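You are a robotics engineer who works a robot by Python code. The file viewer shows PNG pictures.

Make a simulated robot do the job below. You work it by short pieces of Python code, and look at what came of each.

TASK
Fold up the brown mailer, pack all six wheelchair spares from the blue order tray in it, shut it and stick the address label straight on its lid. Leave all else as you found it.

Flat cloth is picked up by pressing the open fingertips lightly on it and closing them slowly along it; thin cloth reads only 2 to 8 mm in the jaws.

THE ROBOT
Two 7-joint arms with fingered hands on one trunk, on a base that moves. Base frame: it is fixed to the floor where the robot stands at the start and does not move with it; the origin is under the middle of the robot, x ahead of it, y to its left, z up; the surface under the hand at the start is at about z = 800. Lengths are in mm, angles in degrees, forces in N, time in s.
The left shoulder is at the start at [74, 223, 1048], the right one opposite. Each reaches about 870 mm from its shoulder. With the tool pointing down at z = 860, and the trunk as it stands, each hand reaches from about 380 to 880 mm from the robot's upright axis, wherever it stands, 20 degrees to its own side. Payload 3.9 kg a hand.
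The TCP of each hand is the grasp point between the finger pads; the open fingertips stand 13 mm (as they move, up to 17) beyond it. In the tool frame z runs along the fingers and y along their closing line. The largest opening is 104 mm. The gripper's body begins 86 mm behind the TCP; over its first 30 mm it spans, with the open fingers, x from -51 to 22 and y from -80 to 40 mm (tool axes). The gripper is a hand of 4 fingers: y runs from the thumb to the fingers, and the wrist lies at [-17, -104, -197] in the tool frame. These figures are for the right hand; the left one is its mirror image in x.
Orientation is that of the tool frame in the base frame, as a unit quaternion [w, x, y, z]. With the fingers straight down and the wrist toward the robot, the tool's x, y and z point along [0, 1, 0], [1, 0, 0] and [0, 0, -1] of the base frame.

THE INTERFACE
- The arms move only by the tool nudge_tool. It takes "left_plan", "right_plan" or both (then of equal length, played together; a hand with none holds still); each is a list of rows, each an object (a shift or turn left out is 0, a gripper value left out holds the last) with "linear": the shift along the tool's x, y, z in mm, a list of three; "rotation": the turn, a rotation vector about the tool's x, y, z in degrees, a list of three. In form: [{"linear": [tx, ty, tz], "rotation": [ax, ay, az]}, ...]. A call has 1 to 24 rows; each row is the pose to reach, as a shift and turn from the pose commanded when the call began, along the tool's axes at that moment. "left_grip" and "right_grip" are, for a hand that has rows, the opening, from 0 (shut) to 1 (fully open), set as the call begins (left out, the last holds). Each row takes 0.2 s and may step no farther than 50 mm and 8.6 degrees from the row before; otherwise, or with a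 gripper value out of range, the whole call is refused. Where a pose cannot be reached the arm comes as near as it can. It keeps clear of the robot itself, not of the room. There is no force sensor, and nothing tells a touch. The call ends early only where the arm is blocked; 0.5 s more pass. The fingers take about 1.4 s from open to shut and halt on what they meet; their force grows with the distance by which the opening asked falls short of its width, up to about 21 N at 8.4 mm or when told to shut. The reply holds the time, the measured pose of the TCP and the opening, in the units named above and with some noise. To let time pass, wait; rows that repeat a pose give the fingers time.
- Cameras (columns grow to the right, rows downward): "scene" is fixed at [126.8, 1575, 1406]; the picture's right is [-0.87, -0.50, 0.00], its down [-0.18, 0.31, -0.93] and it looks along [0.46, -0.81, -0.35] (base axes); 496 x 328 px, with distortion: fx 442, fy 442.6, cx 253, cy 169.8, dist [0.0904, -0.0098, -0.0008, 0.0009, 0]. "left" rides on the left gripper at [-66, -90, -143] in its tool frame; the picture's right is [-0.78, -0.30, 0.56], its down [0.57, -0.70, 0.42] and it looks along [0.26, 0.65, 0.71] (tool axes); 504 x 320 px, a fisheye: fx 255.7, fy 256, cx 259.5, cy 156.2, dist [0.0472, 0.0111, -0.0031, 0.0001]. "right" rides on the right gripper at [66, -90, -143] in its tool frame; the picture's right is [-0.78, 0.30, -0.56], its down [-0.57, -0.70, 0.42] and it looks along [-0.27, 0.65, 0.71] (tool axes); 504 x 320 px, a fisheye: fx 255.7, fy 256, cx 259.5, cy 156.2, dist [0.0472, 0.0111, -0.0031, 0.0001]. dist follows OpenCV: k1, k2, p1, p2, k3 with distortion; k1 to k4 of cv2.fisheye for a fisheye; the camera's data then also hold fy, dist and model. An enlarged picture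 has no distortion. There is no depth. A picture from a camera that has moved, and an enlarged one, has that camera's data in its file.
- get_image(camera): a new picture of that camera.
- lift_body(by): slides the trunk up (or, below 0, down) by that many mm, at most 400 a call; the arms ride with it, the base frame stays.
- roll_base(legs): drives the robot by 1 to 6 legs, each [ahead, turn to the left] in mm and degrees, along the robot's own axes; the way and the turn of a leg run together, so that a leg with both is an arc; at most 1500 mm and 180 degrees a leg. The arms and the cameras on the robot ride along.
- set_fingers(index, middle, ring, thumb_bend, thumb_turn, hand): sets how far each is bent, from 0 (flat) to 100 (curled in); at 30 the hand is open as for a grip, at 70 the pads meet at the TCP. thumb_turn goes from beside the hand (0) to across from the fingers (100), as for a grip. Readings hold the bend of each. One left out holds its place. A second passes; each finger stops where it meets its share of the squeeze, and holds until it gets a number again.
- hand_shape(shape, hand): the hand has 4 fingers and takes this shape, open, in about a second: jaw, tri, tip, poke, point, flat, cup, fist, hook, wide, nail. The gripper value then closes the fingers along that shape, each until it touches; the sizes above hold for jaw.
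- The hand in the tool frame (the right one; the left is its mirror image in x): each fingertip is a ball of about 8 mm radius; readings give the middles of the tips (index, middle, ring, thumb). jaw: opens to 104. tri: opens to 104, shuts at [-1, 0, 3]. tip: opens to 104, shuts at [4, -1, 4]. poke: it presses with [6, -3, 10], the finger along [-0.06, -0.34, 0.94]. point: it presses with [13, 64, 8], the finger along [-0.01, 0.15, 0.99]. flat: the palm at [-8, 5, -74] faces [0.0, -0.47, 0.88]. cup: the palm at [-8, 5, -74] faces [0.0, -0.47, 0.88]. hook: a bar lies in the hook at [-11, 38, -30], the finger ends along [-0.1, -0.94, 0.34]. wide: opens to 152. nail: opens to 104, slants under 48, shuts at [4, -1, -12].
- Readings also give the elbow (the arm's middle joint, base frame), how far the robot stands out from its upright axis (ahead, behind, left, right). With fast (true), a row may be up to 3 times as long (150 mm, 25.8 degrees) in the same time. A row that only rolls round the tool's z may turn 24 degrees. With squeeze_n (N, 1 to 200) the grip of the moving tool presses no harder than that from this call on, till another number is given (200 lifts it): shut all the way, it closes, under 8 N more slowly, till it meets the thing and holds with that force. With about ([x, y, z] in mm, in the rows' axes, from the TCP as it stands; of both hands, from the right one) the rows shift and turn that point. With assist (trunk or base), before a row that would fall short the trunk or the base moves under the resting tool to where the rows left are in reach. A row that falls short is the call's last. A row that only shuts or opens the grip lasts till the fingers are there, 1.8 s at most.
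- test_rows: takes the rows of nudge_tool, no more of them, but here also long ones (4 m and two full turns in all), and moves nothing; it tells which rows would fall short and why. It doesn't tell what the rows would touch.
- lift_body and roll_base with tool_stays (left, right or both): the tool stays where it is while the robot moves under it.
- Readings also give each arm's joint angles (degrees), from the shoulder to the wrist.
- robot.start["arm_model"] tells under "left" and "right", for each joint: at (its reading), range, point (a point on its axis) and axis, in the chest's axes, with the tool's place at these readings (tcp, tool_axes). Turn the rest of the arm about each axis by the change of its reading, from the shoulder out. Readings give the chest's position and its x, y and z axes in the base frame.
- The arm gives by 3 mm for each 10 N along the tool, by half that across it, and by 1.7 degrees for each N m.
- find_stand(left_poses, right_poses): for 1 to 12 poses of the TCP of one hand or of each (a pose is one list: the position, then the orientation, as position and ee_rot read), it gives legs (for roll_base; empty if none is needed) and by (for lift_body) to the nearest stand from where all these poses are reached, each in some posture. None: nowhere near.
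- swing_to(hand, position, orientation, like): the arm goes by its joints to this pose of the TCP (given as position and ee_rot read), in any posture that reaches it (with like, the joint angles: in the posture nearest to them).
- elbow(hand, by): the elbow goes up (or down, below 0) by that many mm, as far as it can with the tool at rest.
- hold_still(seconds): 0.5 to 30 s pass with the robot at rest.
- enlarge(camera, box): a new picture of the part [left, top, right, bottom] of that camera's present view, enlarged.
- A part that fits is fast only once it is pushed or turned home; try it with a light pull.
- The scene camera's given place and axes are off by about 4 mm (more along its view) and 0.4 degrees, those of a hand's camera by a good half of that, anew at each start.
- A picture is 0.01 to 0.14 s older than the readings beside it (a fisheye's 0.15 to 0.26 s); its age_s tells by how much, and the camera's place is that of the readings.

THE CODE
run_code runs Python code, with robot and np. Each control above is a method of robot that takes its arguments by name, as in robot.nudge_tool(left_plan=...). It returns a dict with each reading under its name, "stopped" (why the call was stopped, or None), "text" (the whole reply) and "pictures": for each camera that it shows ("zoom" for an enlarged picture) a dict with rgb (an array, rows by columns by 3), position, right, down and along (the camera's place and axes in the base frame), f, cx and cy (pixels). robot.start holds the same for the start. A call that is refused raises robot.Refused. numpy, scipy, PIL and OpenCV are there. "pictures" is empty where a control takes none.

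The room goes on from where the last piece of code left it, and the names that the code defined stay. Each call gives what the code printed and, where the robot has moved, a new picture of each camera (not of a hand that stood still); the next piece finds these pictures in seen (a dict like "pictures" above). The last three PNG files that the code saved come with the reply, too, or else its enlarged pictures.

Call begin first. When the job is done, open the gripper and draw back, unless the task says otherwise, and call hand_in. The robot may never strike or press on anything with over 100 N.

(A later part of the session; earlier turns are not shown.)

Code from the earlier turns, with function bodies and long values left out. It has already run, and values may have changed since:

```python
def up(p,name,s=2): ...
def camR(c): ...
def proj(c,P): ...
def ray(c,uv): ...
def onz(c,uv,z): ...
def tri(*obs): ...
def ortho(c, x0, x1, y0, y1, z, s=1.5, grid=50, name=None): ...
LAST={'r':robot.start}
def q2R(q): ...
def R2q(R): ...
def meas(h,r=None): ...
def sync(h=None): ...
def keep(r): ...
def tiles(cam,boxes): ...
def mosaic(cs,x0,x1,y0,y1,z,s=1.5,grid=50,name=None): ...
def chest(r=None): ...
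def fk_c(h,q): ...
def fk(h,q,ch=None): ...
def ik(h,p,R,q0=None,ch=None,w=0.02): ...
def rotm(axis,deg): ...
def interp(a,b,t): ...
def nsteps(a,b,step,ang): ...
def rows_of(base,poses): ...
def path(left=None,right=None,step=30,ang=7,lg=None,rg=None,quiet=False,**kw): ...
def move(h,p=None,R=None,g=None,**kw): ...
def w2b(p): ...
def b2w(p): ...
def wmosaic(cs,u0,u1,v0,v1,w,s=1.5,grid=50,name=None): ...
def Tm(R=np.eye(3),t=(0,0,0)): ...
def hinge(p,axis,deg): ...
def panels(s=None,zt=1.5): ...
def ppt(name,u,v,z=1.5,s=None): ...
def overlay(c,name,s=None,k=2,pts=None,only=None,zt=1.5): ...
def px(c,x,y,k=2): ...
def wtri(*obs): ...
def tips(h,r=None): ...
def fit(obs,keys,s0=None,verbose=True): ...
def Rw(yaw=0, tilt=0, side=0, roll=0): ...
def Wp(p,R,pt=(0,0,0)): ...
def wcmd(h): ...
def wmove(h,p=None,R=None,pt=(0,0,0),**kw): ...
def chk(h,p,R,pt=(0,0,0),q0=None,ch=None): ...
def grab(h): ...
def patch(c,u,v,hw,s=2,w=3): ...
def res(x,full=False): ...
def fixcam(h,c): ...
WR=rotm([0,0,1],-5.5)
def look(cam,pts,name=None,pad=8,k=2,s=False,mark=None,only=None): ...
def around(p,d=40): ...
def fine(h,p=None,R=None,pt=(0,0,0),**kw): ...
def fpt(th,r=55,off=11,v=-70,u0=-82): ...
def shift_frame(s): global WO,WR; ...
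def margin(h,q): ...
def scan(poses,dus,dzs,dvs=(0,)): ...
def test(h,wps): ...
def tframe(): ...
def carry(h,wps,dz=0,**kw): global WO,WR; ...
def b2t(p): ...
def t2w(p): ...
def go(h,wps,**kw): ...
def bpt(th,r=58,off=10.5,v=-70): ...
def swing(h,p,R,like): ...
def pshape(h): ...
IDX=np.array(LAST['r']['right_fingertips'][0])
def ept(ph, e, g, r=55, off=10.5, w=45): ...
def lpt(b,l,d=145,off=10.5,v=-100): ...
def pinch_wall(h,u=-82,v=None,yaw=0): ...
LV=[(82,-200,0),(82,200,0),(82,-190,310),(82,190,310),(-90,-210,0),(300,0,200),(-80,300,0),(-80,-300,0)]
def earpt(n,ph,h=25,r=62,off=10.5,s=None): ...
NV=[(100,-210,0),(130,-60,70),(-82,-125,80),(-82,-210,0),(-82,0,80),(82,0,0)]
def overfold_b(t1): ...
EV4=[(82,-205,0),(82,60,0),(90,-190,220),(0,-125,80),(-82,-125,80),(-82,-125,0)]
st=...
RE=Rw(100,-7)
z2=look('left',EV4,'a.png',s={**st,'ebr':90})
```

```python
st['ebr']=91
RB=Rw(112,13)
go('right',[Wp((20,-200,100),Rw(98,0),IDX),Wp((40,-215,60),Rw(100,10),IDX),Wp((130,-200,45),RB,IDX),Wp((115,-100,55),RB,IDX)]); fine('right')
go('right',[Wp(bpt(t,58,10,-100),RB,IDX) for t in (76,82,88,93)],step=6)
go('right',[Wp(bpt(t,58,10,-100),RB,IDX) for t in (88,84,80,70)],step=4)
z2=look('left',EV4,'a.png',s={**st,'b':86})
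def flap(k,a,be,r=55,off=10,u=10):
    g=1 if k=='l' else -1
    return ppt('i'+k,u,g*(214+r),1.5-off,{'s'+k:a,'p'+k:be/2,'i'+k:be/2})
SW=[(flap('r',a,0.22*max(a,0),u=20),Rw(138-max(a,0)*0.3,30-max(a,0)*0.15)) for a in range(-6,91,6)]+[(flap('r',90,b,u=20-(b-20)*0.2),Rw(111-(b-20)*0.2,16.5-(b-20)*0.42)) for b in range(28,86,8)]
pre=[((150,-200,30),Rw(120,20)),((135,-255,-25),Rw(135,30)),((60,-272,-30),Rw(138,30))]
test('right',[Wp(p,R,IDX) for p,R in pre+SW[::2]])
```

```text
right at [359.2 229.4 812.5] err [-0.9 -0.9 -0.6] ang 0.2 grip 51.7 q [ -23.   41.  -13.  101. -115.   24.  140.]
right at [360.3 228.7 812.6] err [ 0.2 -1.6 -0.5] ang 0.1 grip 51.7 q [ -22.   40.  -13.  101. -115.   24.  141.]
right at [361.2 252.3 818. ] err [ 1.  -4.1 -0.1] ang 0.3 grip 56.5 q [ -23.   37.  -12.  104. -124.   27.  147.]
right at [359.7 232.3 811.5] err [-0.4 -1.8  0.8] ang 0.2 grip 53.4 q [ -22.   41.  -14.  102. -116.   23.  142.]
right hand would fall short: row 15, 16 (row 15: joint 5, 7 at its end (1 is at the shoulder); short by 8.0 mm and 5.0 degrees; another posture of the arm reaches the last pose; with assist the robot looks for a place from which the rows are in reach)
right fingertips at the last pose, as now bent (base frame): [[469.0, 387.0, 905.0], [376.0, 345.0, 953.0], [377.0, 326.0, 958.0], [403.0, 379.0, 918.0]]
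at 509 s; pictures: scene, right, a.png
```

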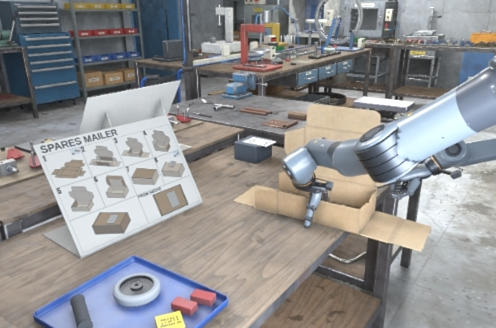

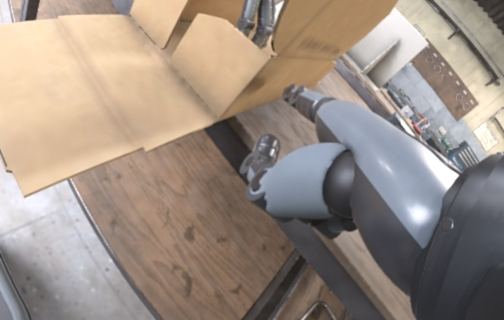

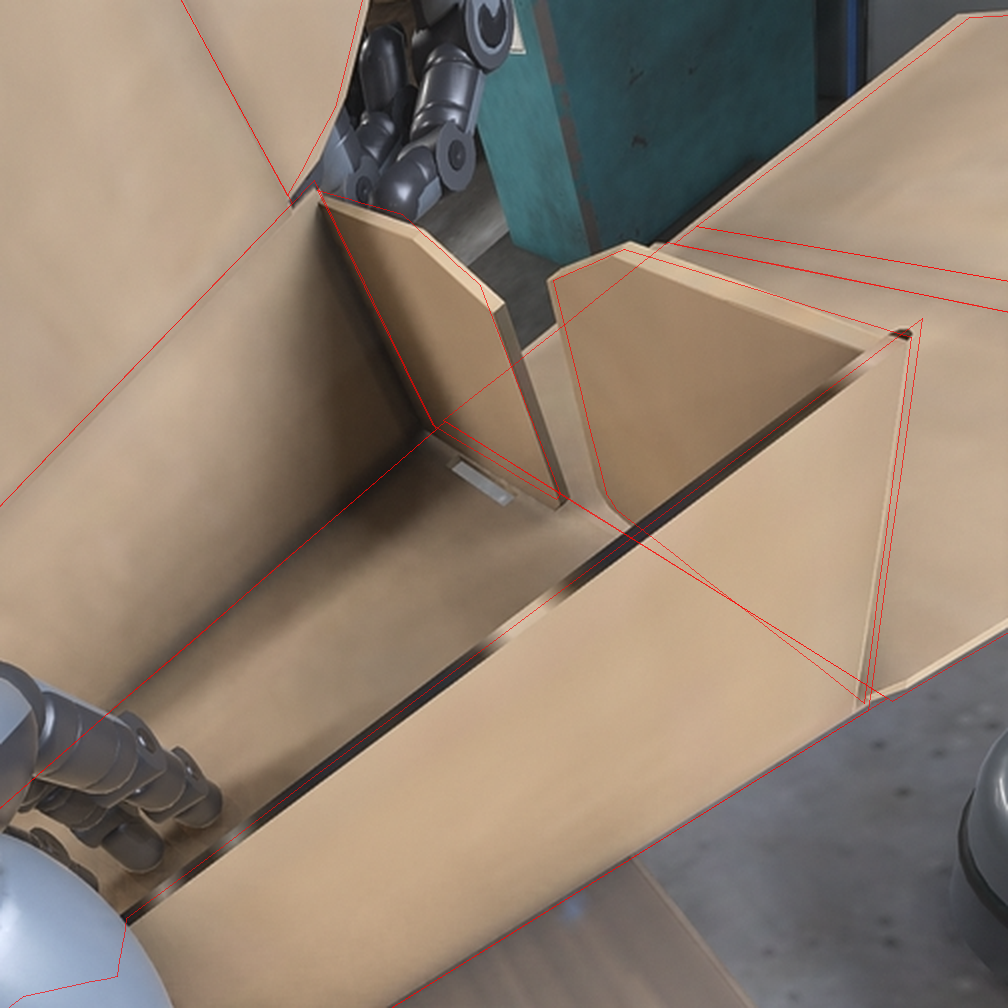

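```python
st['b']=88.5
go('right',[Wp((170,-150,45),Rw(115,15),IDX),Wp((220,-200,20),Rw(120,20),IDX)])
SW=[(flap('r',a,0.22*max(a,0),u=25),Rw(125-max(a,0)*0.18,26-max(a,0)*0.12)) for a in range(-6,91,6)]+[(flap('r',90,b,u=25-(b-20)*0.25),Rw(109-(b-20)*0.2,15-(b-20)*0.42)) for b in range(28,86,8)]
pre=[((140,-255,-25),Rw(125,26)),((60,-272,-30),Rw(125,26))]
q=[-30,20,-20,110,0,-40,30]
for p,R in [((220,-200,20),Rw(120,10))]+pre+SW[::4]: q=chk('right',p,R,IDX,q)
```

```text
right at [273.3 118.2 766.9] err [ 1.6 -0.7 -1.1] ang 0.4 grip 53.3 q [-33.  32.  -1.  83. -62.  41.  69.]
right [ 220 -200   20] q [-37.  34.   2. 113.  73. -41. -58.] err 0.0 0.0 elbow [ 270. -684.  308.]
right [ 140 -255  -25] q [ -37.   15.    7.   97.   97.  -51. -102.] err 0.0 0.0 elbow [ 186. -684.  271.]
right [  60 -272  -30] q [ -43.   10.   -1.  103.   91.  -44. -104.] err 0.0 0.0 elbow [ 146. -705.  281.]
right [  25. -267.  -23.] q [ -44.    8.   -6.  106.   86.  -41. -101.] err 0.0 0.0 elbow [ 131. -710.  284.]
right [  25. -264.   39.] q [-54.   5.  -8. 123.  71. -40. -86.] err 0.0 0.0 elbow [ 102. -742.  315.]
right [  25. -234.   96.] q [-58.  -4. -13. 135.  49. -45. -71.] err 0.0 0.0 elbow [  50. -739.  326.]
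right [  25. -181.  133.] q [-54. -15. -19. 138.  27. -52. -58.] err 0.0 0.0 elbow [   6. -701.  313.]
right [  25. -118.  142.] q [-43. -21. -20. 133.  10. -55. -45.] err 0.0 0.0 elbow [  -6. -649.  286.]
right [ 17. -88. 128.] q [-32. -21. -26. 127. -15. -66. -22.] err 0.0 0.0 elbow [   2. -610.  264.]
right [  9. -70. 101.] q [-19. -21. -25. 117. -24. -81.  -6.] err 0.0 0.0 elbow [  13. -558.  246.]
at 513 s; pictures: scene, right
```

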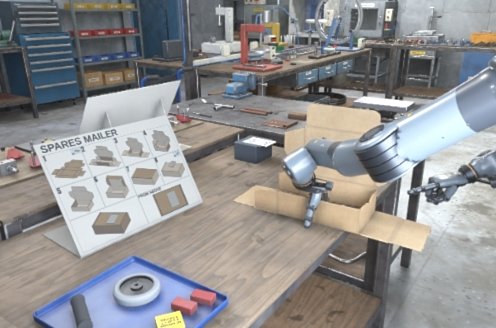

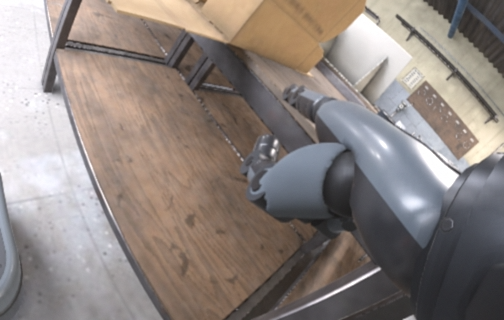

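```python
go('right',[Wp((260,-190,140),Rw(120,20),IDX)])
p,R=Wp((260,-190,140),Rw(120,14),IDX); q=chk('right',b2w(p),WR.T@R,q0=[-37,40,2,125,73,-41,-58])
swing('right',p,R,q)
test('right',[Wp(p,R,IDX) for p,R in [((220,-220,20),Rw(122,18))]+pre+SW[::2]])
```

```text
right at [281.6  78.6 888.3] err [ 0.1 -0.3  0.3] ang 0.3 grip 53.3 q [-41.  46.   8. 100. -60.  42.  86.]
right [ 316. -255.   97.] q [-42.  41.  17. 124.  85. -48. -53.] err 0.0 0.0 elbow [ 299. -701.  347.]
right [-42.3, 41.4, 17.0, 124.2, 84.7, -47.5, -53.1] [ 301.4 -700.7  346.4]
every row is in reach
right fingertips at the last pose, as now bent (base frame): [[471.0, 384.0, 907.0], [377.0, 346.0, 957.0], [377.0, 327.0, 962.0], [404.0, 380.0, 921.0]]
at 521 s; pictures: scene, right
```

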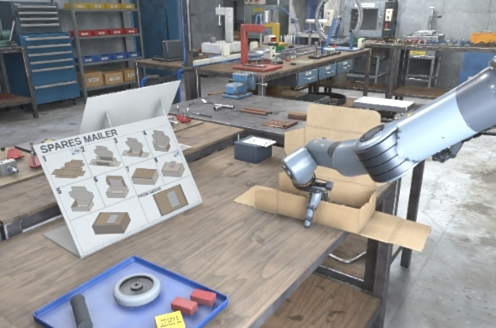

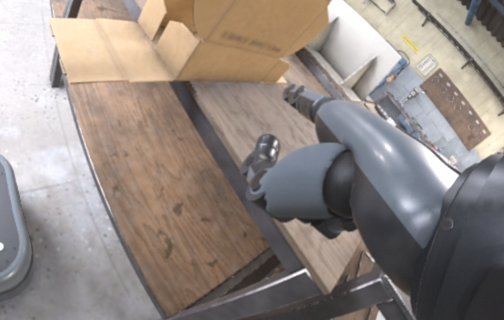

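```python
go('right',[Wp(p,R,IDX) for p,R in [((220,-220,20),Rw(122,18))]+pre]); fine('right'); print(tips('right')[0])
go('right',[Wp(p,R,IDX) for p,R in SW[:17]],step=12,ang=4)
print(tips('right')[0],SW[16][0])
EV5=[(82,-180,0),(82,0,0),(82,-130,170),(-82,-130,170),(-82,-130,0),(-82,-50,80)]
z1=look('left',EV5,'a.png',s={**st,'sr':90,'pr':10,'ir':10})
```

```text
right at [212.1 282.  712.9] err [1.9 4.5 2.9] ang 0.2 grip 53.3 q [ -43.   14.   -4.  104.   94.  -40. -103.]
right at [210.1 277.  711.1] err [-0.1 -0.5  1.1] ang 0.5 grip 53.3 q [ -42.   14.   -4.  103.   96.  -41. -104.]
[  58.9 -270.6  -20.7]
right at [339.3 323.5 898.6] err [-2.2 -1.6  1.7] ang 0.7 grip 52.5 q [-37.  11. -27. 133.   5. -43. -10.]
[  25.  -116.4  150. ] [  25.  -118.1  142. ]
at 538 s; pictures: scene, right, a.png
```

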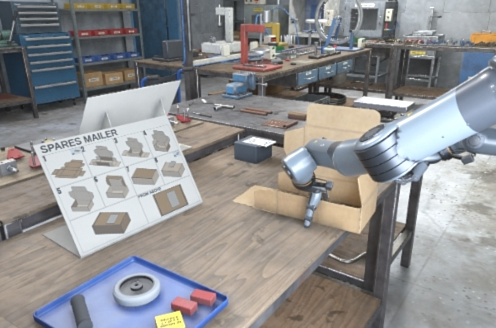

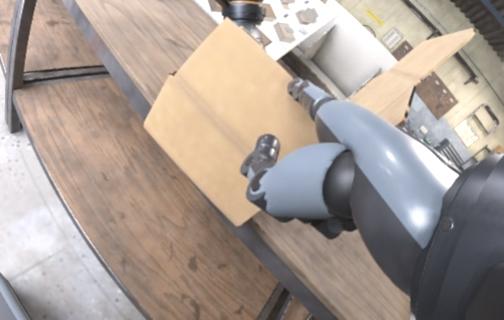

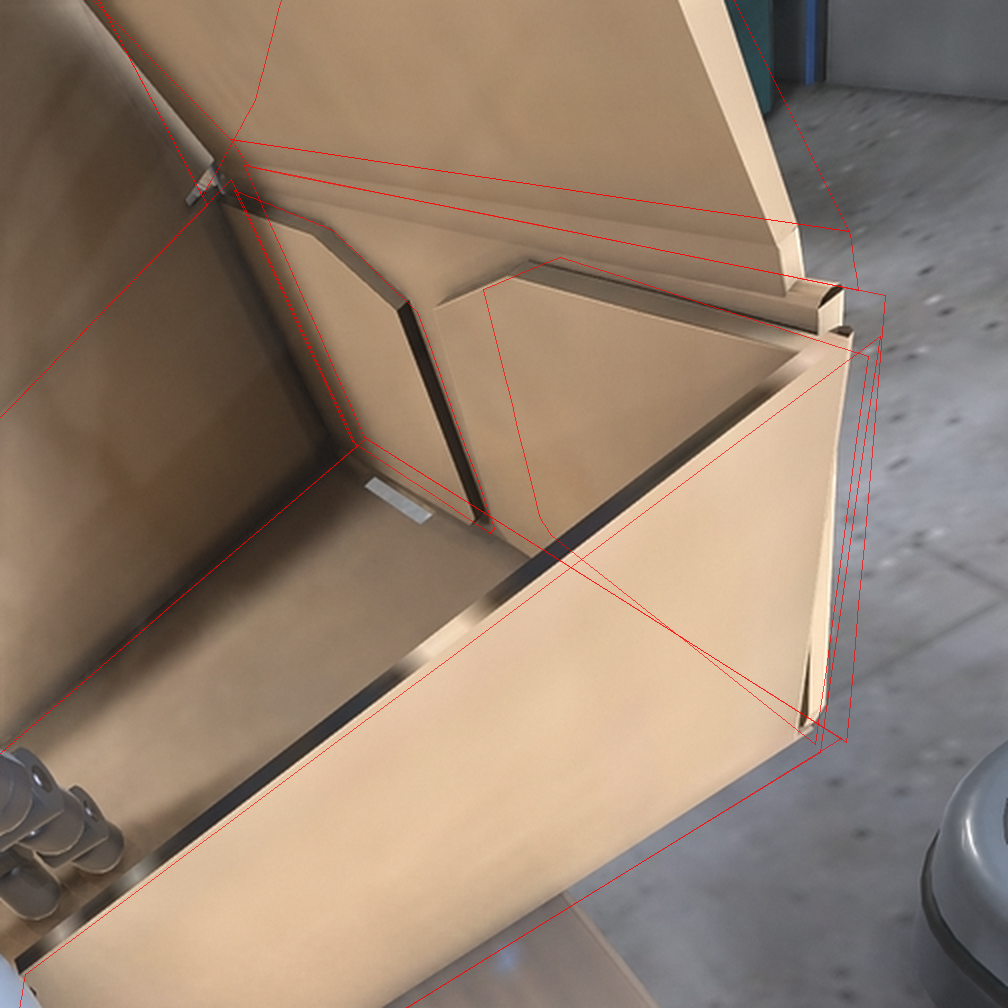

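```python
o=[(z1,371,483,'base',60,-121.5,3),(z1,427,517,'base',27,-121.5,3),(z1,842,332,'f',-160,-125,1.5),(z1,830,292,'sr',-83,-207,1.5),(z1,405,305,'ebr',142,-202.5,1.5),(z1,322,230,'ebr',154.5,-177,1.5),(z1,522,270,'efr',-154.5,-177,1.5),(z1,190,203,'b',160,-118,1.5),(z1,808,728,'base',-82,-126,1.5)]
s1=fit(o,['u','v','yaw','f','b','sr','efr','ebr'],{**st,'sr':90,'pr':8,'ir':8})
st=shift_frame(s1)
print(LAST['r']['right_fingertips'][0])
IDX=np.array([16.3,94.,-23.])
go('right',[Wp(flap('r',90,b,r=52,u=25-(b-20)*0.25),Rw(109-(b-20)*0.2,15-(b-20)*0.42),IDX) for b in range(28,86,8)],step=8,ang=4)
print(tips('right')[0])
z1=look('left',EV5,'a.png',s={**st,'sr':90,'pr':42,'ir':42})
```

```text
{'u': 1.9, 'v': 1.2, 'yaw': 1.1, 'f': 86.6, 'b': 88.2, 'sr': 91.1, 'efr': 89.5, 'ebr': 89.8} res [2.4 0.5 0.6 0.7 0.2 0.6 0.1 1.7 0.9]
box in table frame [-18.  -30.7   0. ] yaw -83.7
[16.9, 98.5, -25.0]
right at [363.4 348.2 902.6] err [-4.7 -3.4  5.5] ang 3.2 grip 53.5 q [-11.  11. -34. 124.  -7. -82.  21.]
[ 12.8 -73.  116.6]
at 543 s; pictures: scene, right, left, a.png
```

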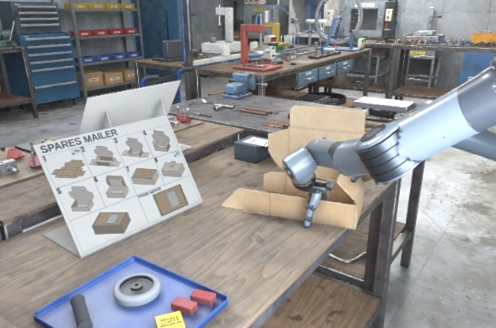

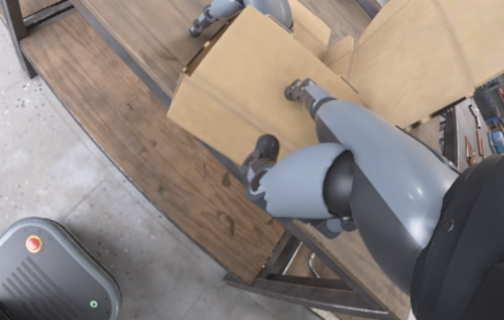

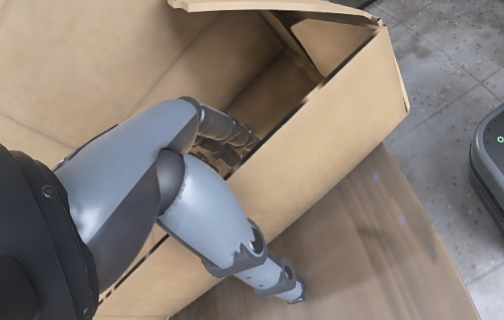

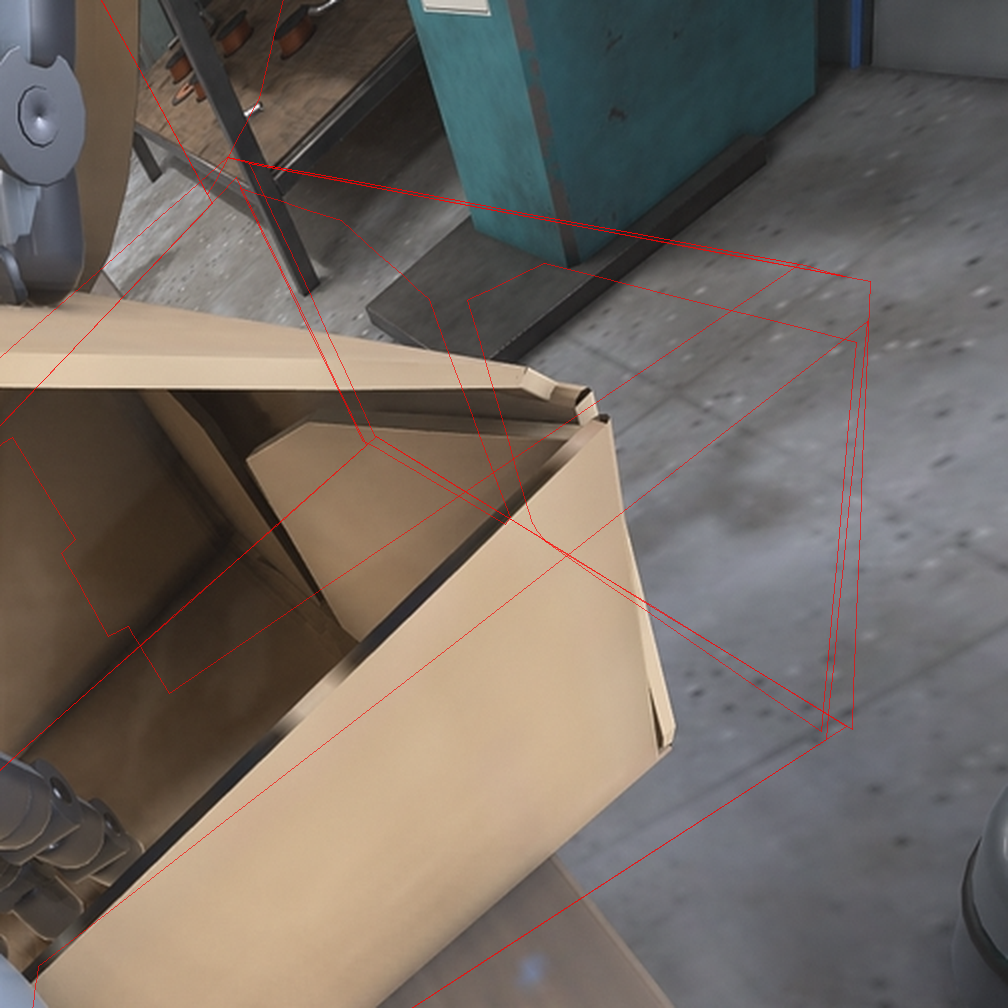

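```python
print(b2w(meas('left')[0]),wcmd('left')[0],tips('left'),LAST['r']['left_bend'],LAST['r']['right_bend'],LAST['r']['right_fingertips'])
zr=look('right',[(100,-130,0),(100,20,150),(-90,-130,0),(-90,30,150),(-90,-100,100)],'a.png',pad=15)
zl=look('left',[(100,-100,0),(100,20,150),(-90,-100,0),(-90,30,130),(0,0,0),(-90,-100,100)],'b.png',pad=15)
zs=look('scene',LV,'c.png')
```

```text
[-63.8  12.7  14.6] [-64.7  11.6   7. ] [[  -5.2    0.1   13.8]
 [  -5.6   23.8   12.7]
 [  -4.7   47.2   16.9]
 [-124.2   12.6   12.2]] [31.0, 31.0, 30.0, 37.0, 97.0] [0.0, 100.0, 100.0, 99.0, 87.0] [[17.0, 97.9, -29.2], [-11.7, -6.9, -55.8], [-30.0, -10.4, -61.1], [18.6, 30.4, -27.0]]
at 548 s; pictures: a.png, b.png, c.png
```

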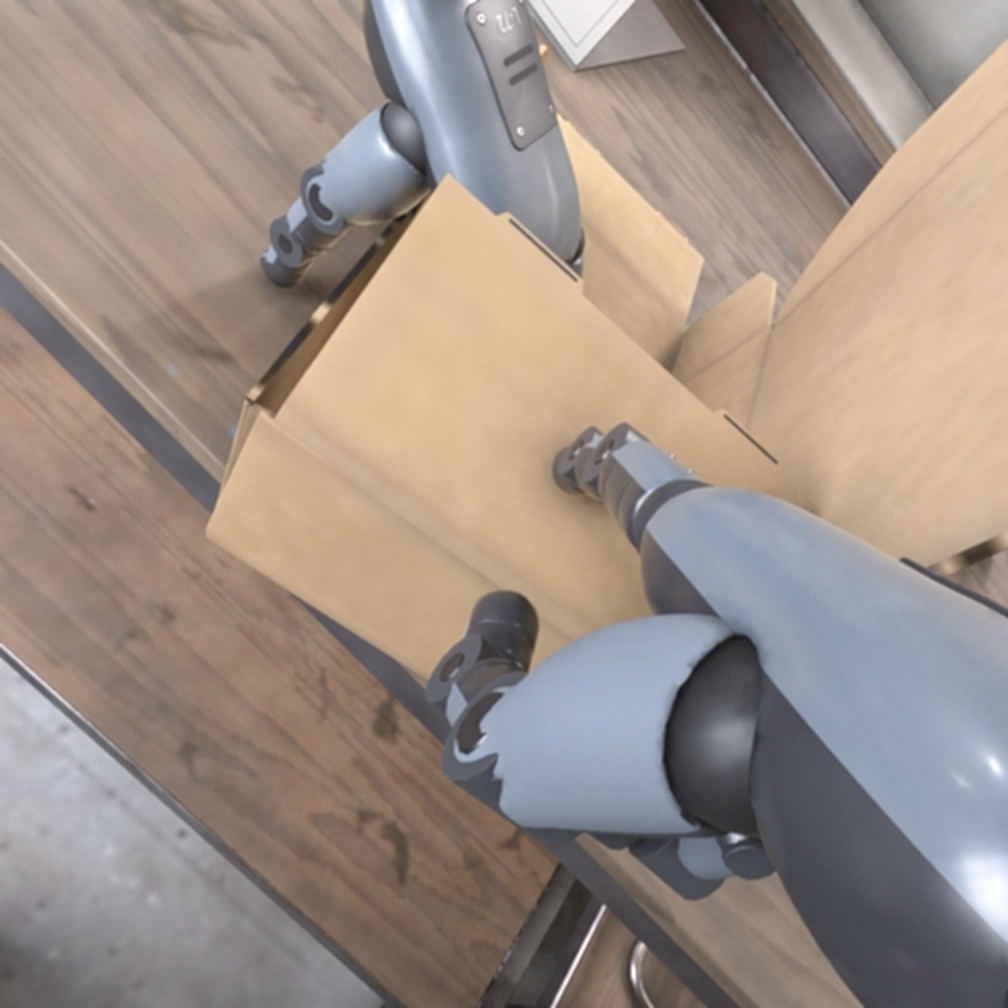

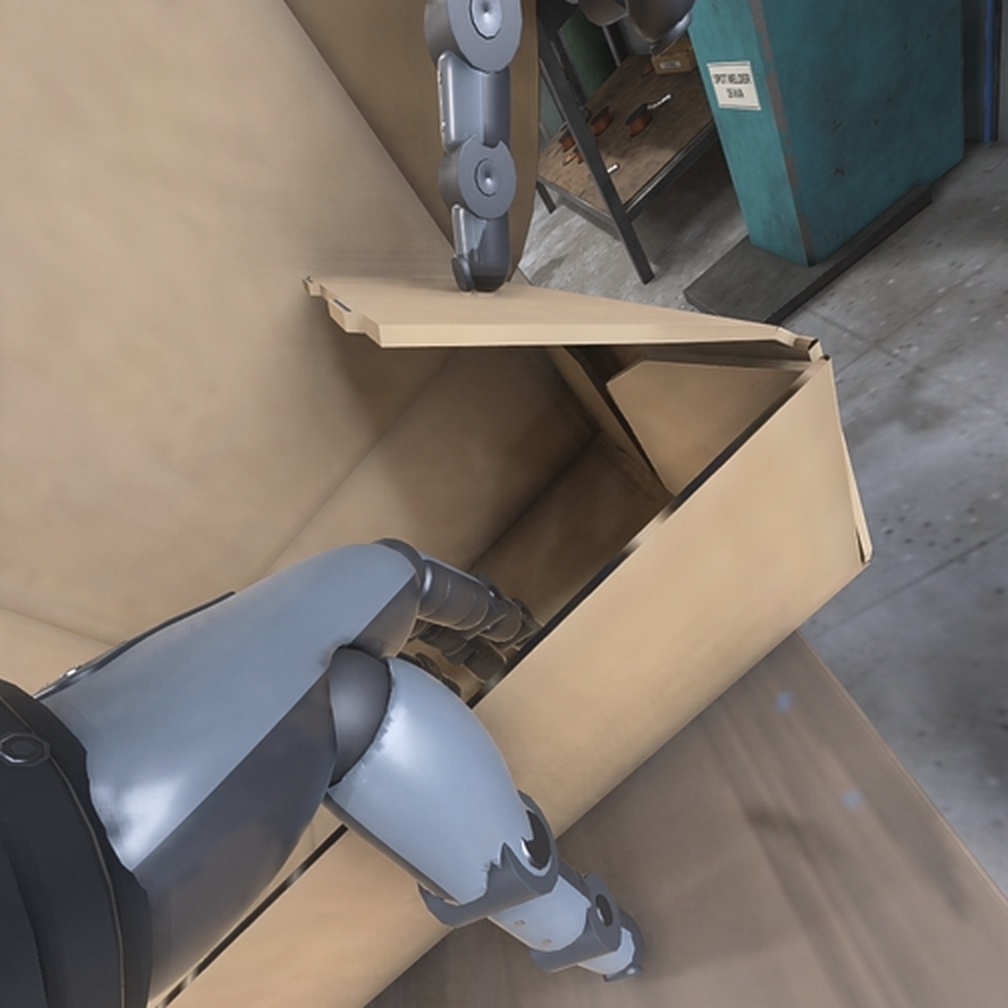

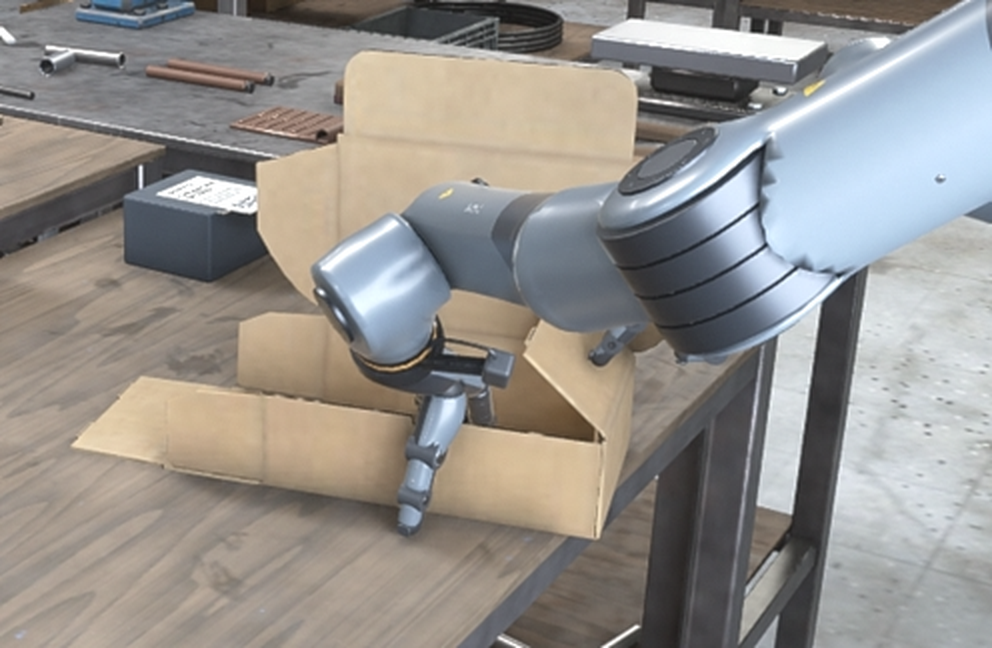

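```python
go('right',[Wp((15,-100,135),Rw(98,-8),IDX),Wp((20,-190,170),Rw(100,-8),IDX)],step=10)
keep(robot.hold_still(seconds=1))
zr=look('right',[(100,-150,0),(100,20,150),(-90,-150,0),(-90,30,150),(-90,-150,150)],'a.png',pad=15)
zl=look('left',[(100,-150,0),(100,-100,170),(-90,-130,0),(-90,30,130),(0,0,0),(-90,-130,150)],'b.png',pad=15)
zs=look('scene',LV,'c.png')
```

```text
Traceback (most recent call last):
  File "code73", line 2, in <module>
    go('right',[Wp((15,-100,135),Rw(98,-8),IDX),Wp((20,-190,170),Rw(100,-8),IDX)],step=10)
    ~~^^^^^^^^^^^^^^^^^^^^^^^^^^^^^^^^^^^^^^^^^^^^^^^^^^^^^^^^^^^^^^^^^^^^^^^^^^^^^^^^^^^^
  File "code38", line 4, in go
    if 'every row is in reach' not in r['text']: raise RuntimeError(r['text'])
                                                 ^^^^^^^^^^^^^^^^^^^^^^^^^^^^^
RuntimeError: right hand would fall short: row 2 (row 2: the arm would meet the robot's body; short by 32.0 mm and 1.0 degrees; the last pose is in reach with the trunk moved by 50.0 mm; with assist the robot looks for a place from which the rows are in reach)
right fingertips at the last pose, as now bent (base frame): [[342.0, 364.0, 969.0], [255.0, 319.0, 1017.0], [256.0, 300.0, 1022.0], [281.0, 355.0, 984.0]]
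at 551 s; pictures: scene, right
```

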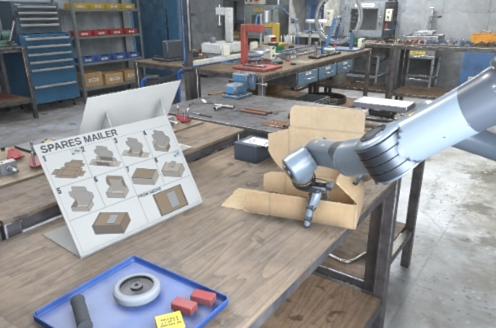

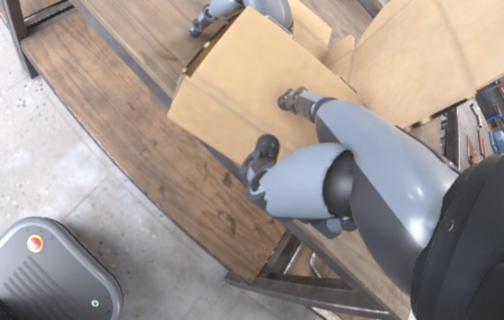

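```python
go('right',[Wp((15,-100,125),Rw(98,-6),IDX),Wp((20,-180,120),Rw(100,0),IDX)],step=10)
keep(robot.hold_still(seconds=1))
zr=look('right',[(100,-150,0),(100,20,150),(-90,-150,0),(-90,30,150),(-90,-150,150)],'a.png',pad=15)
zl=look('left',[(100,-150,0),(100,-100,170),(-90,-130,0),(-90,30,130),(0,0,0),(-90,-130,150)],'b.png',pad=15)
zs=look('scene',LV,'c.png')
```

```text
right at [265.2 329.7 898.8] err [-0.9 -3.8  2.1] ang 0.5 grip 50.4 q [-39.  24. -38. 140. -14. -59.  18.]
at 561 s; pictures: scene, right, left, a.png, b.png, c.png
```

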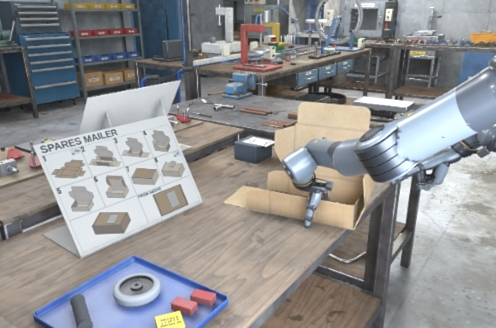

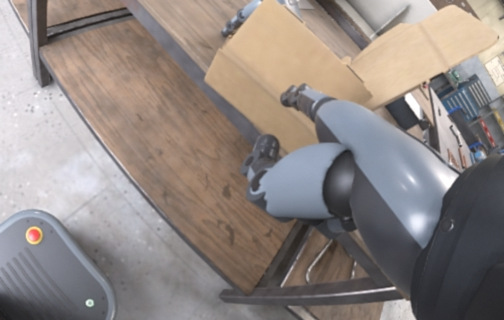

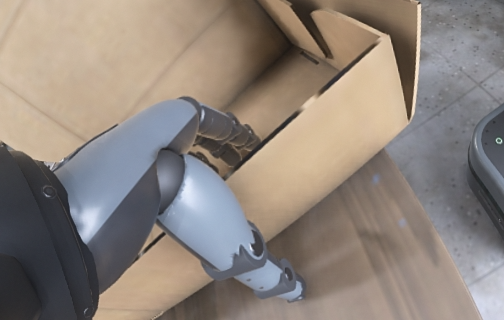

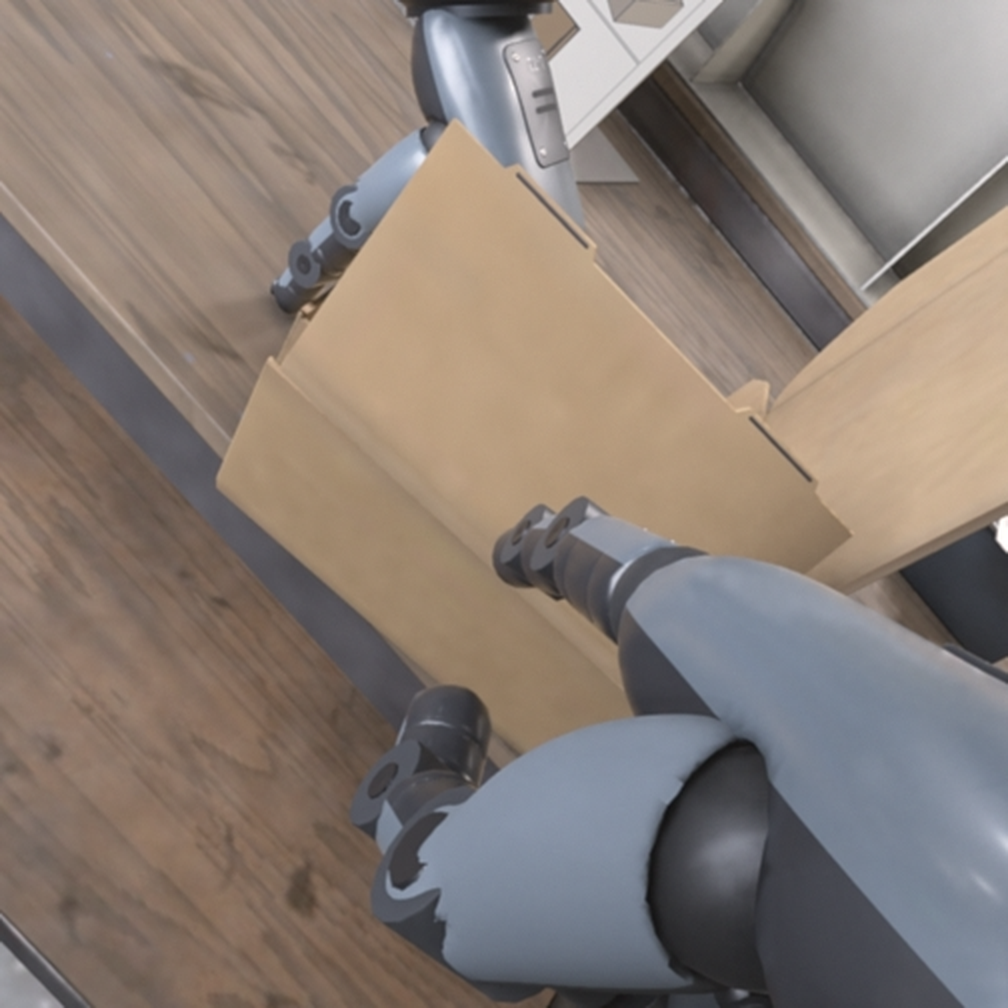

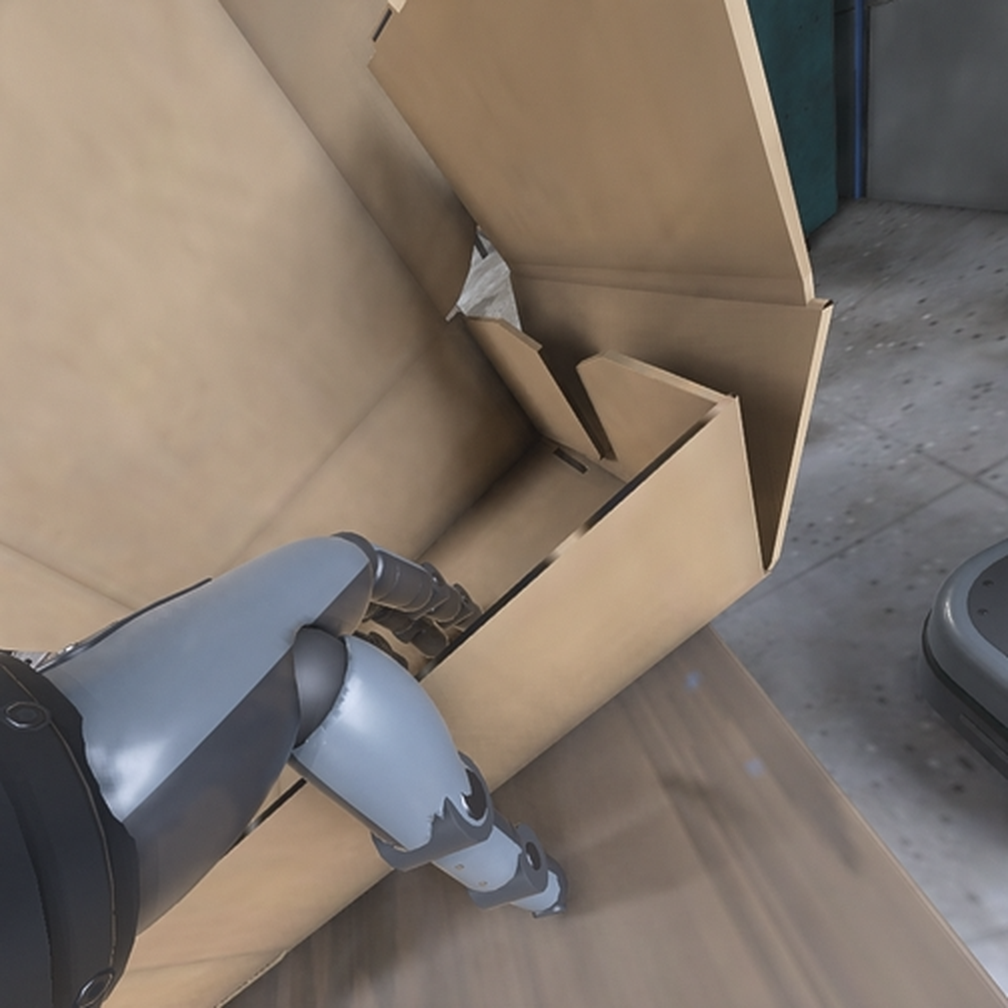

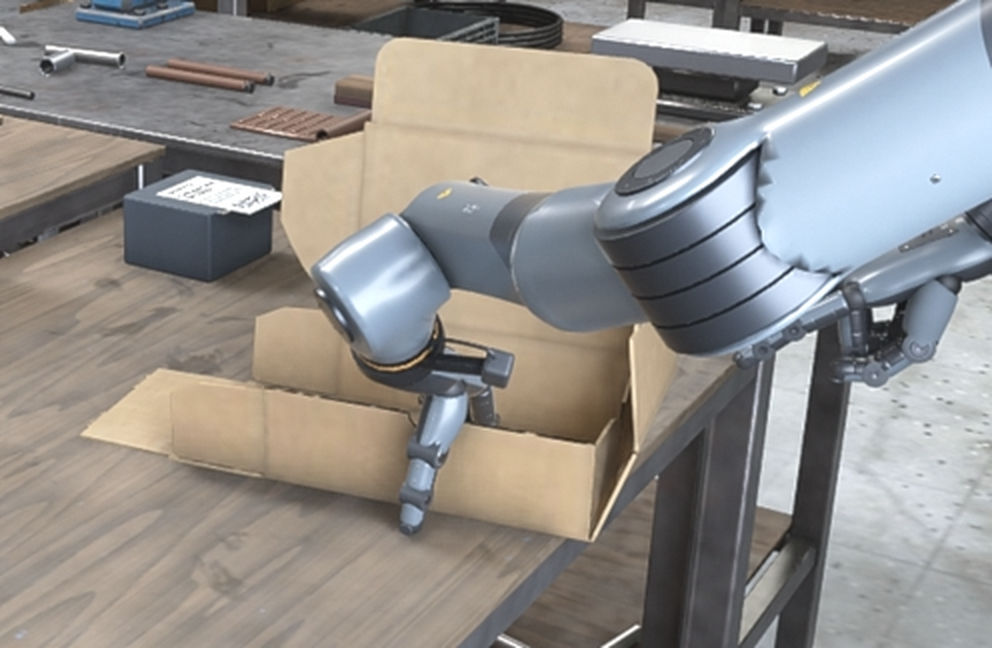

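```python
o=[(zl,556,449,'base',60,-121.5,3),(zl,584,471,'base',27,-121.5,3),(zl,735,397,'f',-160,-125,1.5),(zl,828,304,'sr',-83,-207,1.5),(zl,768,571,'base',-82,-127,1.5),(zl,580,364,'efr',-142,-202.5,1.5),(zl,608,353,'efr',-154.5,-177,1.5),(zl,541,345,'ebr',142,-202.5,1.5),(zl,605,459,'ebr',84.5,-199,1.5),(zl,448,319,'b',160,-118,1.5),(zl,369,66,'ir',77,-290,3),
(zr,271,358,'sr',-83,-207,1.5),(zr,217,484,'base',-83,-128.5,1.5),(zr,456,120,'ir',-77,-290,1.5),(zr,851,533,'ir',77,-290,1.5),
(zs,81,434,'il',-77,290,3),(zs,161,368,'il',77,290,3),(zs,284,151,'dl',288.5,186,1.5),(zs,255,319,'ebl',142,202.5,1.5),(zs,171,393,'efl',-142,202.5,1.5)]
s1=fit(o,['u','v','yaw','f','b','lid','sr','efr','ebr','ir'],{**st,'sr':65,'pr':12,'ir':12})
st=shift_frame(s1); print(tips('left'),b2w(chest()[0]))
```

```text
{'u': 1.7, 'v': 27.2, 'yaw': 4.8, 'f': 84.7, 'b': 82.2, 'lid': 3.4, 'sr': 71.8, 'efr': 87.2, 'ebr': 88.2, 'ir': 15.5} res [0.6 0.9 0.3 0.3 0.6 0.7 0.5 0.8 0.2 2.1 1.1 0.9 0.7 1.7 2.  1.7 1.4 0.2 3.2 1.2]
box in table frame [  9.2 -29.4   0. ] yaw -78.9
[[  -8.2  -28.8   13.5]
 [  -4.3   -5.3   12.5]
 [  -3.1   18.    16.3]
 [-124.8   -4.6   10.8]] [-158.7 -581.4  507.1]
at 561 s; pictures: none, as the robot has not moved
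```

```python
MJ={'left':np.array([11.2,60.4,3.7]),'right':np.array([-11.3,60.4,3.7])}
wmove('left',wcmd('left')[0]+[0,0,22],step=10)
RL=Rw(0,-8)
fine('left',(-14,35,22),RL,MJ['left'],step=15)
for w in (10,5,0):
    wmove('left',(-14,35,w),RL,MJ['left'],step=6); print(tips('left')[:,2],LAST['r']['left_bend'])
RB=Rw(112,10)
go('right',[Wp((60,-200,85),Rw(102,8),IDX),Wp((135,-190,50),Rw(108,8),IDX),Wp((115,-95,55),RB,IDX)]); fine('right')
go('right',[Wp(bpt(t,58,10,-95),RB,IDX) for t in (76,82,88,92)],step=6)
go('right',[Wp(bpt(t,58,10,-95),RB,IDX) for t in (88,84,80,70)],step=4)
EV5=[(82,-180,0),(82,0,0),(82,-150,170),(-82,-150,170),(-82,-130,0),(-82,-50,80)]
zl=look('left',EV5,'a.png',s={**st,'b':88})
```

```text
left at [547.7 455.8 827.5] err [ 1.9  1.4 -1.2] ang 0.5 grip 93.2 q [ 47.  30. -62.  72.  86. -49. -51.]
left at [578.3 464.9 835. ] err [-0.6  1.4  1.2] ang 0.4 grip 93.2 q [ 53.  26. -65.  64.  81. -52. -42.]
left at [578.6 463.9 824.3] err [-0.3  0.4  2.5] ang 0.3 grip 93.1 q [ 53.  24. -65.  61.  81. -52. -44.]
[14.2 12.3 16.2 31.7] [31.0, 30.0, 30.0, 37.0, 98.0]
left at [577.8 464.1 822.6] err [-1.1  0.6  5.8] ang 0.6 grip 92.9 q [ 52.  24. -65.  61.  82. -51. -44.]
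[12.9 11.1 15.1 29.5] [31.0, 31.0, 30.0, 37.0, 98.0]
left at [577.6 462.7 822.1] err [-1.3 -0.8 10.3] ang 1.7 grip 92.2 q [ 52.  24. -64.  60.  82. -50. -46.]
[13.6 11.9 16.  27.8] [31.0, 31.0, 30.0, 37.0, 98.0]
right at [405.9 208.6 817.1] err [-2.2 -0.5  1.4] ang 0.4 grip 50.4 q [ -9.  53. -33. 110.  35. -24.   4.]
right at [408.4 208.8 815.4] err [ 0.3 -0.3 -0.3] ang 0.4 grip 50.4 q [ -8.  53. -34. 109.  35. -24.   4.]
right at [405.  230.9 819. ] err [-0.6 -3.1 -1.5] ang 0.5 grip 50.4 q [-10.  48. -33. 111.  29. -28.   6.]
right at [407.6 210.  811. ] err [-0.1 -2.8 -2.3] ang 0.3 grip 50.3 q [ -8.  52. -34. 109.  34. -24.   4.]
at 581 s; pictures: scene, right, left, a.png
```

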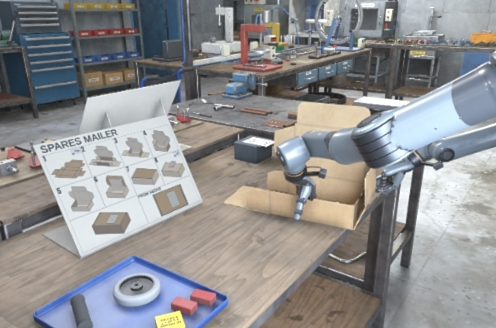

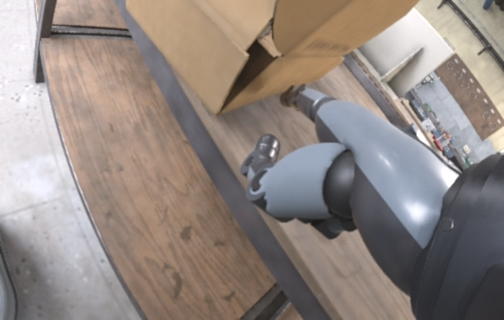

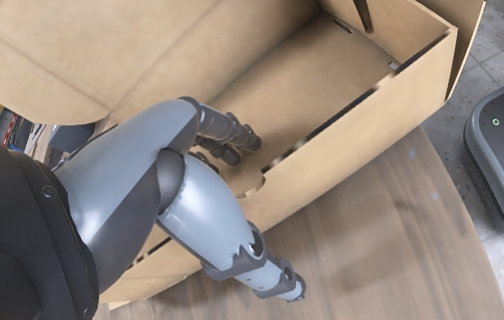

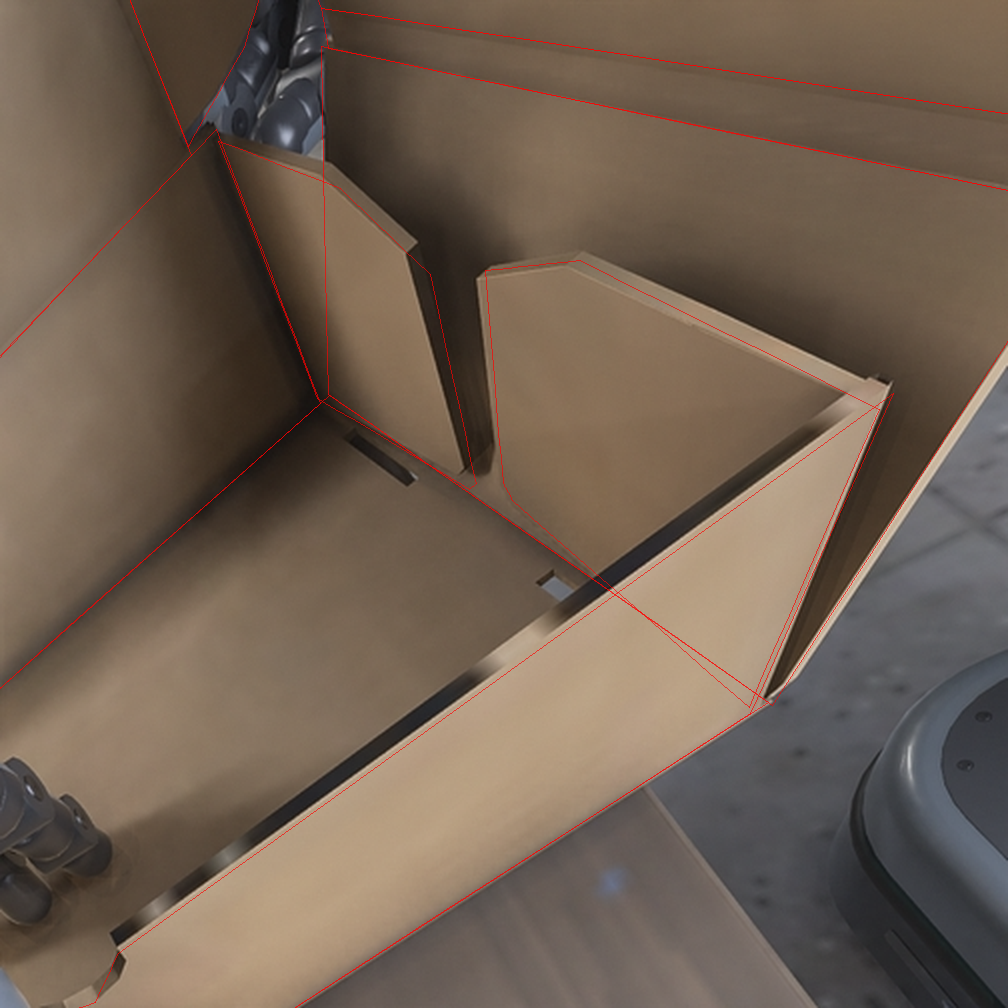

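```python
st['b']=86
RL=Rw(0,-8,4.5); wmove('left',(-14,35,0),RL,MJ['left'],step=3,ang=2); print(tips('left')[:,2])
go('right',[Wp((140,-190,60),Rw(108,8),IDX),Wp((60,-215,120),Rw(100,10),IDX)])
keep(robot.hand_shape(shape='wide',hand='right')); keep(robot.hand_shape(shape='jaw',hand='right')); keep(robot.hold_still(seconds=1)); print(LAST['r']['right_fingertips'])
def rollpose(k,a,be,r,rt,gap=0,uc=-12,tmax=45):
    g=1 if k=='l' else -1
    F=flap(k,a,be,r,10,uc); T=ppt('s'+k,uc,g*(128.5+rt),1.5-10-gap,{'s'+k:a})
    d=F-T; dist=np.hypot(d[1],d[2]); tilt=np.degrees(np.arctan2(d[2],-g*d[1]))
    tilt=min(tilt,tmax); R=Rw(-90*g,tilt); gr=np.clip((dist-17)/103,0,1); dist=17+103*gr
    return F-R@[0,dist/2,3.5],R,float(gr),tilt
ROLL=[(68,18,66,40,45),(78,24,66,45,35),(90,32,66,50,22),(90,45,66,60,8),(90,58,66,64,0),(90,70,66,64,0),(90,82,66,62,0),(90,94,66,58,0),(90,106,65,54,0),(90,118,64,50,0),(90,130,63,46,0),(90,142,61,40,0),(90,154,59,34,0),(90,166,57,28,0),(90,178,56,25,0)]
RP_=[rollpose('r',*x) for x in ROLL]
for x,(p,R,g,t) in zip(ROLL,RP_): print(x,p,'g %.2f tilt %.0f'%(g,t))
print(wcmd('right')[0])
test('right',[Wp(p,R) for p,R,g,t in RP_])
```

```text
left at [577.8 465.  821.5] err [-0.2  1.5 10.6] ang 1.7 grip 93.3 q [ 51.  28. -68.  67.  78. -45. -40.]
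[12.2 12.2 18.  27.1]
right at [273.6 267.6 879.1] err [ 0.3 -0.5 -1.6] ang 0.3 grip 50.3 q [-44.  35. -25. 136.   0. -34.  13.]
[[11.7, 54.5, 3.6], [-10.8, 60.5, 3.5], [-34.3, 59.4, 0.2], [-0.3, -60.2, 1.9]]
(68, 18, 66, 40, 45) [ -12.  -219.   106.3] g 1.00 tilt 45
(78, 24, 66, 45, 35) [ -12.  -185.8  112. ] g 1.00 tilt 45
(90, 32, 66, 50, 22) [ -12.  -142.8  110.2] g 0.94 tilt 45
(90, 45, 66, 60, 8) [ -12.  -123.7  107.6] g 0.80 tilt 45
(90, 58, 66, 64, 0) [ -12.  -108.9  100. ] g 0.71 tilt 45
(90, 70, 66, 64, 0) [ -12.  -104.2   94.4] g 0.70 tilt 36
(90, 82, 66, 62, 0) [ -12.  -100.8   87. ] g 0.69 tilt 27
(90, 94, 66, 58, 0) [-12.  -98.9  78.1] g 0.68 tilt 21
(90, 106, 65, 54, 0) [-12.  -98.9  69.1] g 0.64 tilt 14
(90, 118, 64, 50, 0) [ -12.  -100.4   60.4] g 0.59 tilt 8
(90, 130, 63, 46, 0) [ -12.  -103.1   52.3] g 0.53 tilt 2
(90, 142, 61, 40, 0) [ -12.  -107.4   44.4] g 0.44 tilt -1
(90, 154, 59, 34, 0) [ -12.  -112.5   37.7] g 0.34 tilt -3
(90, 166, 57, 28, 0) [ -12.  -118.1   32.2] g 0.23 tilt -2
(90, 178, 56, 25, 0) [ -12.  -123.8   29. ] g 0.12 tilt -4
[  91.4 -299.4   81. ]
every row is in reach
right fingertips at the last pose, as now bent (base frame): [[491.0, 405.0, 820.0], [499.0, 382.0, 819.0], [501.0, 358.0, 823.0], [379.0, 381.0, 831.0]]
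at 591 s; pictures: scene, right, left
```

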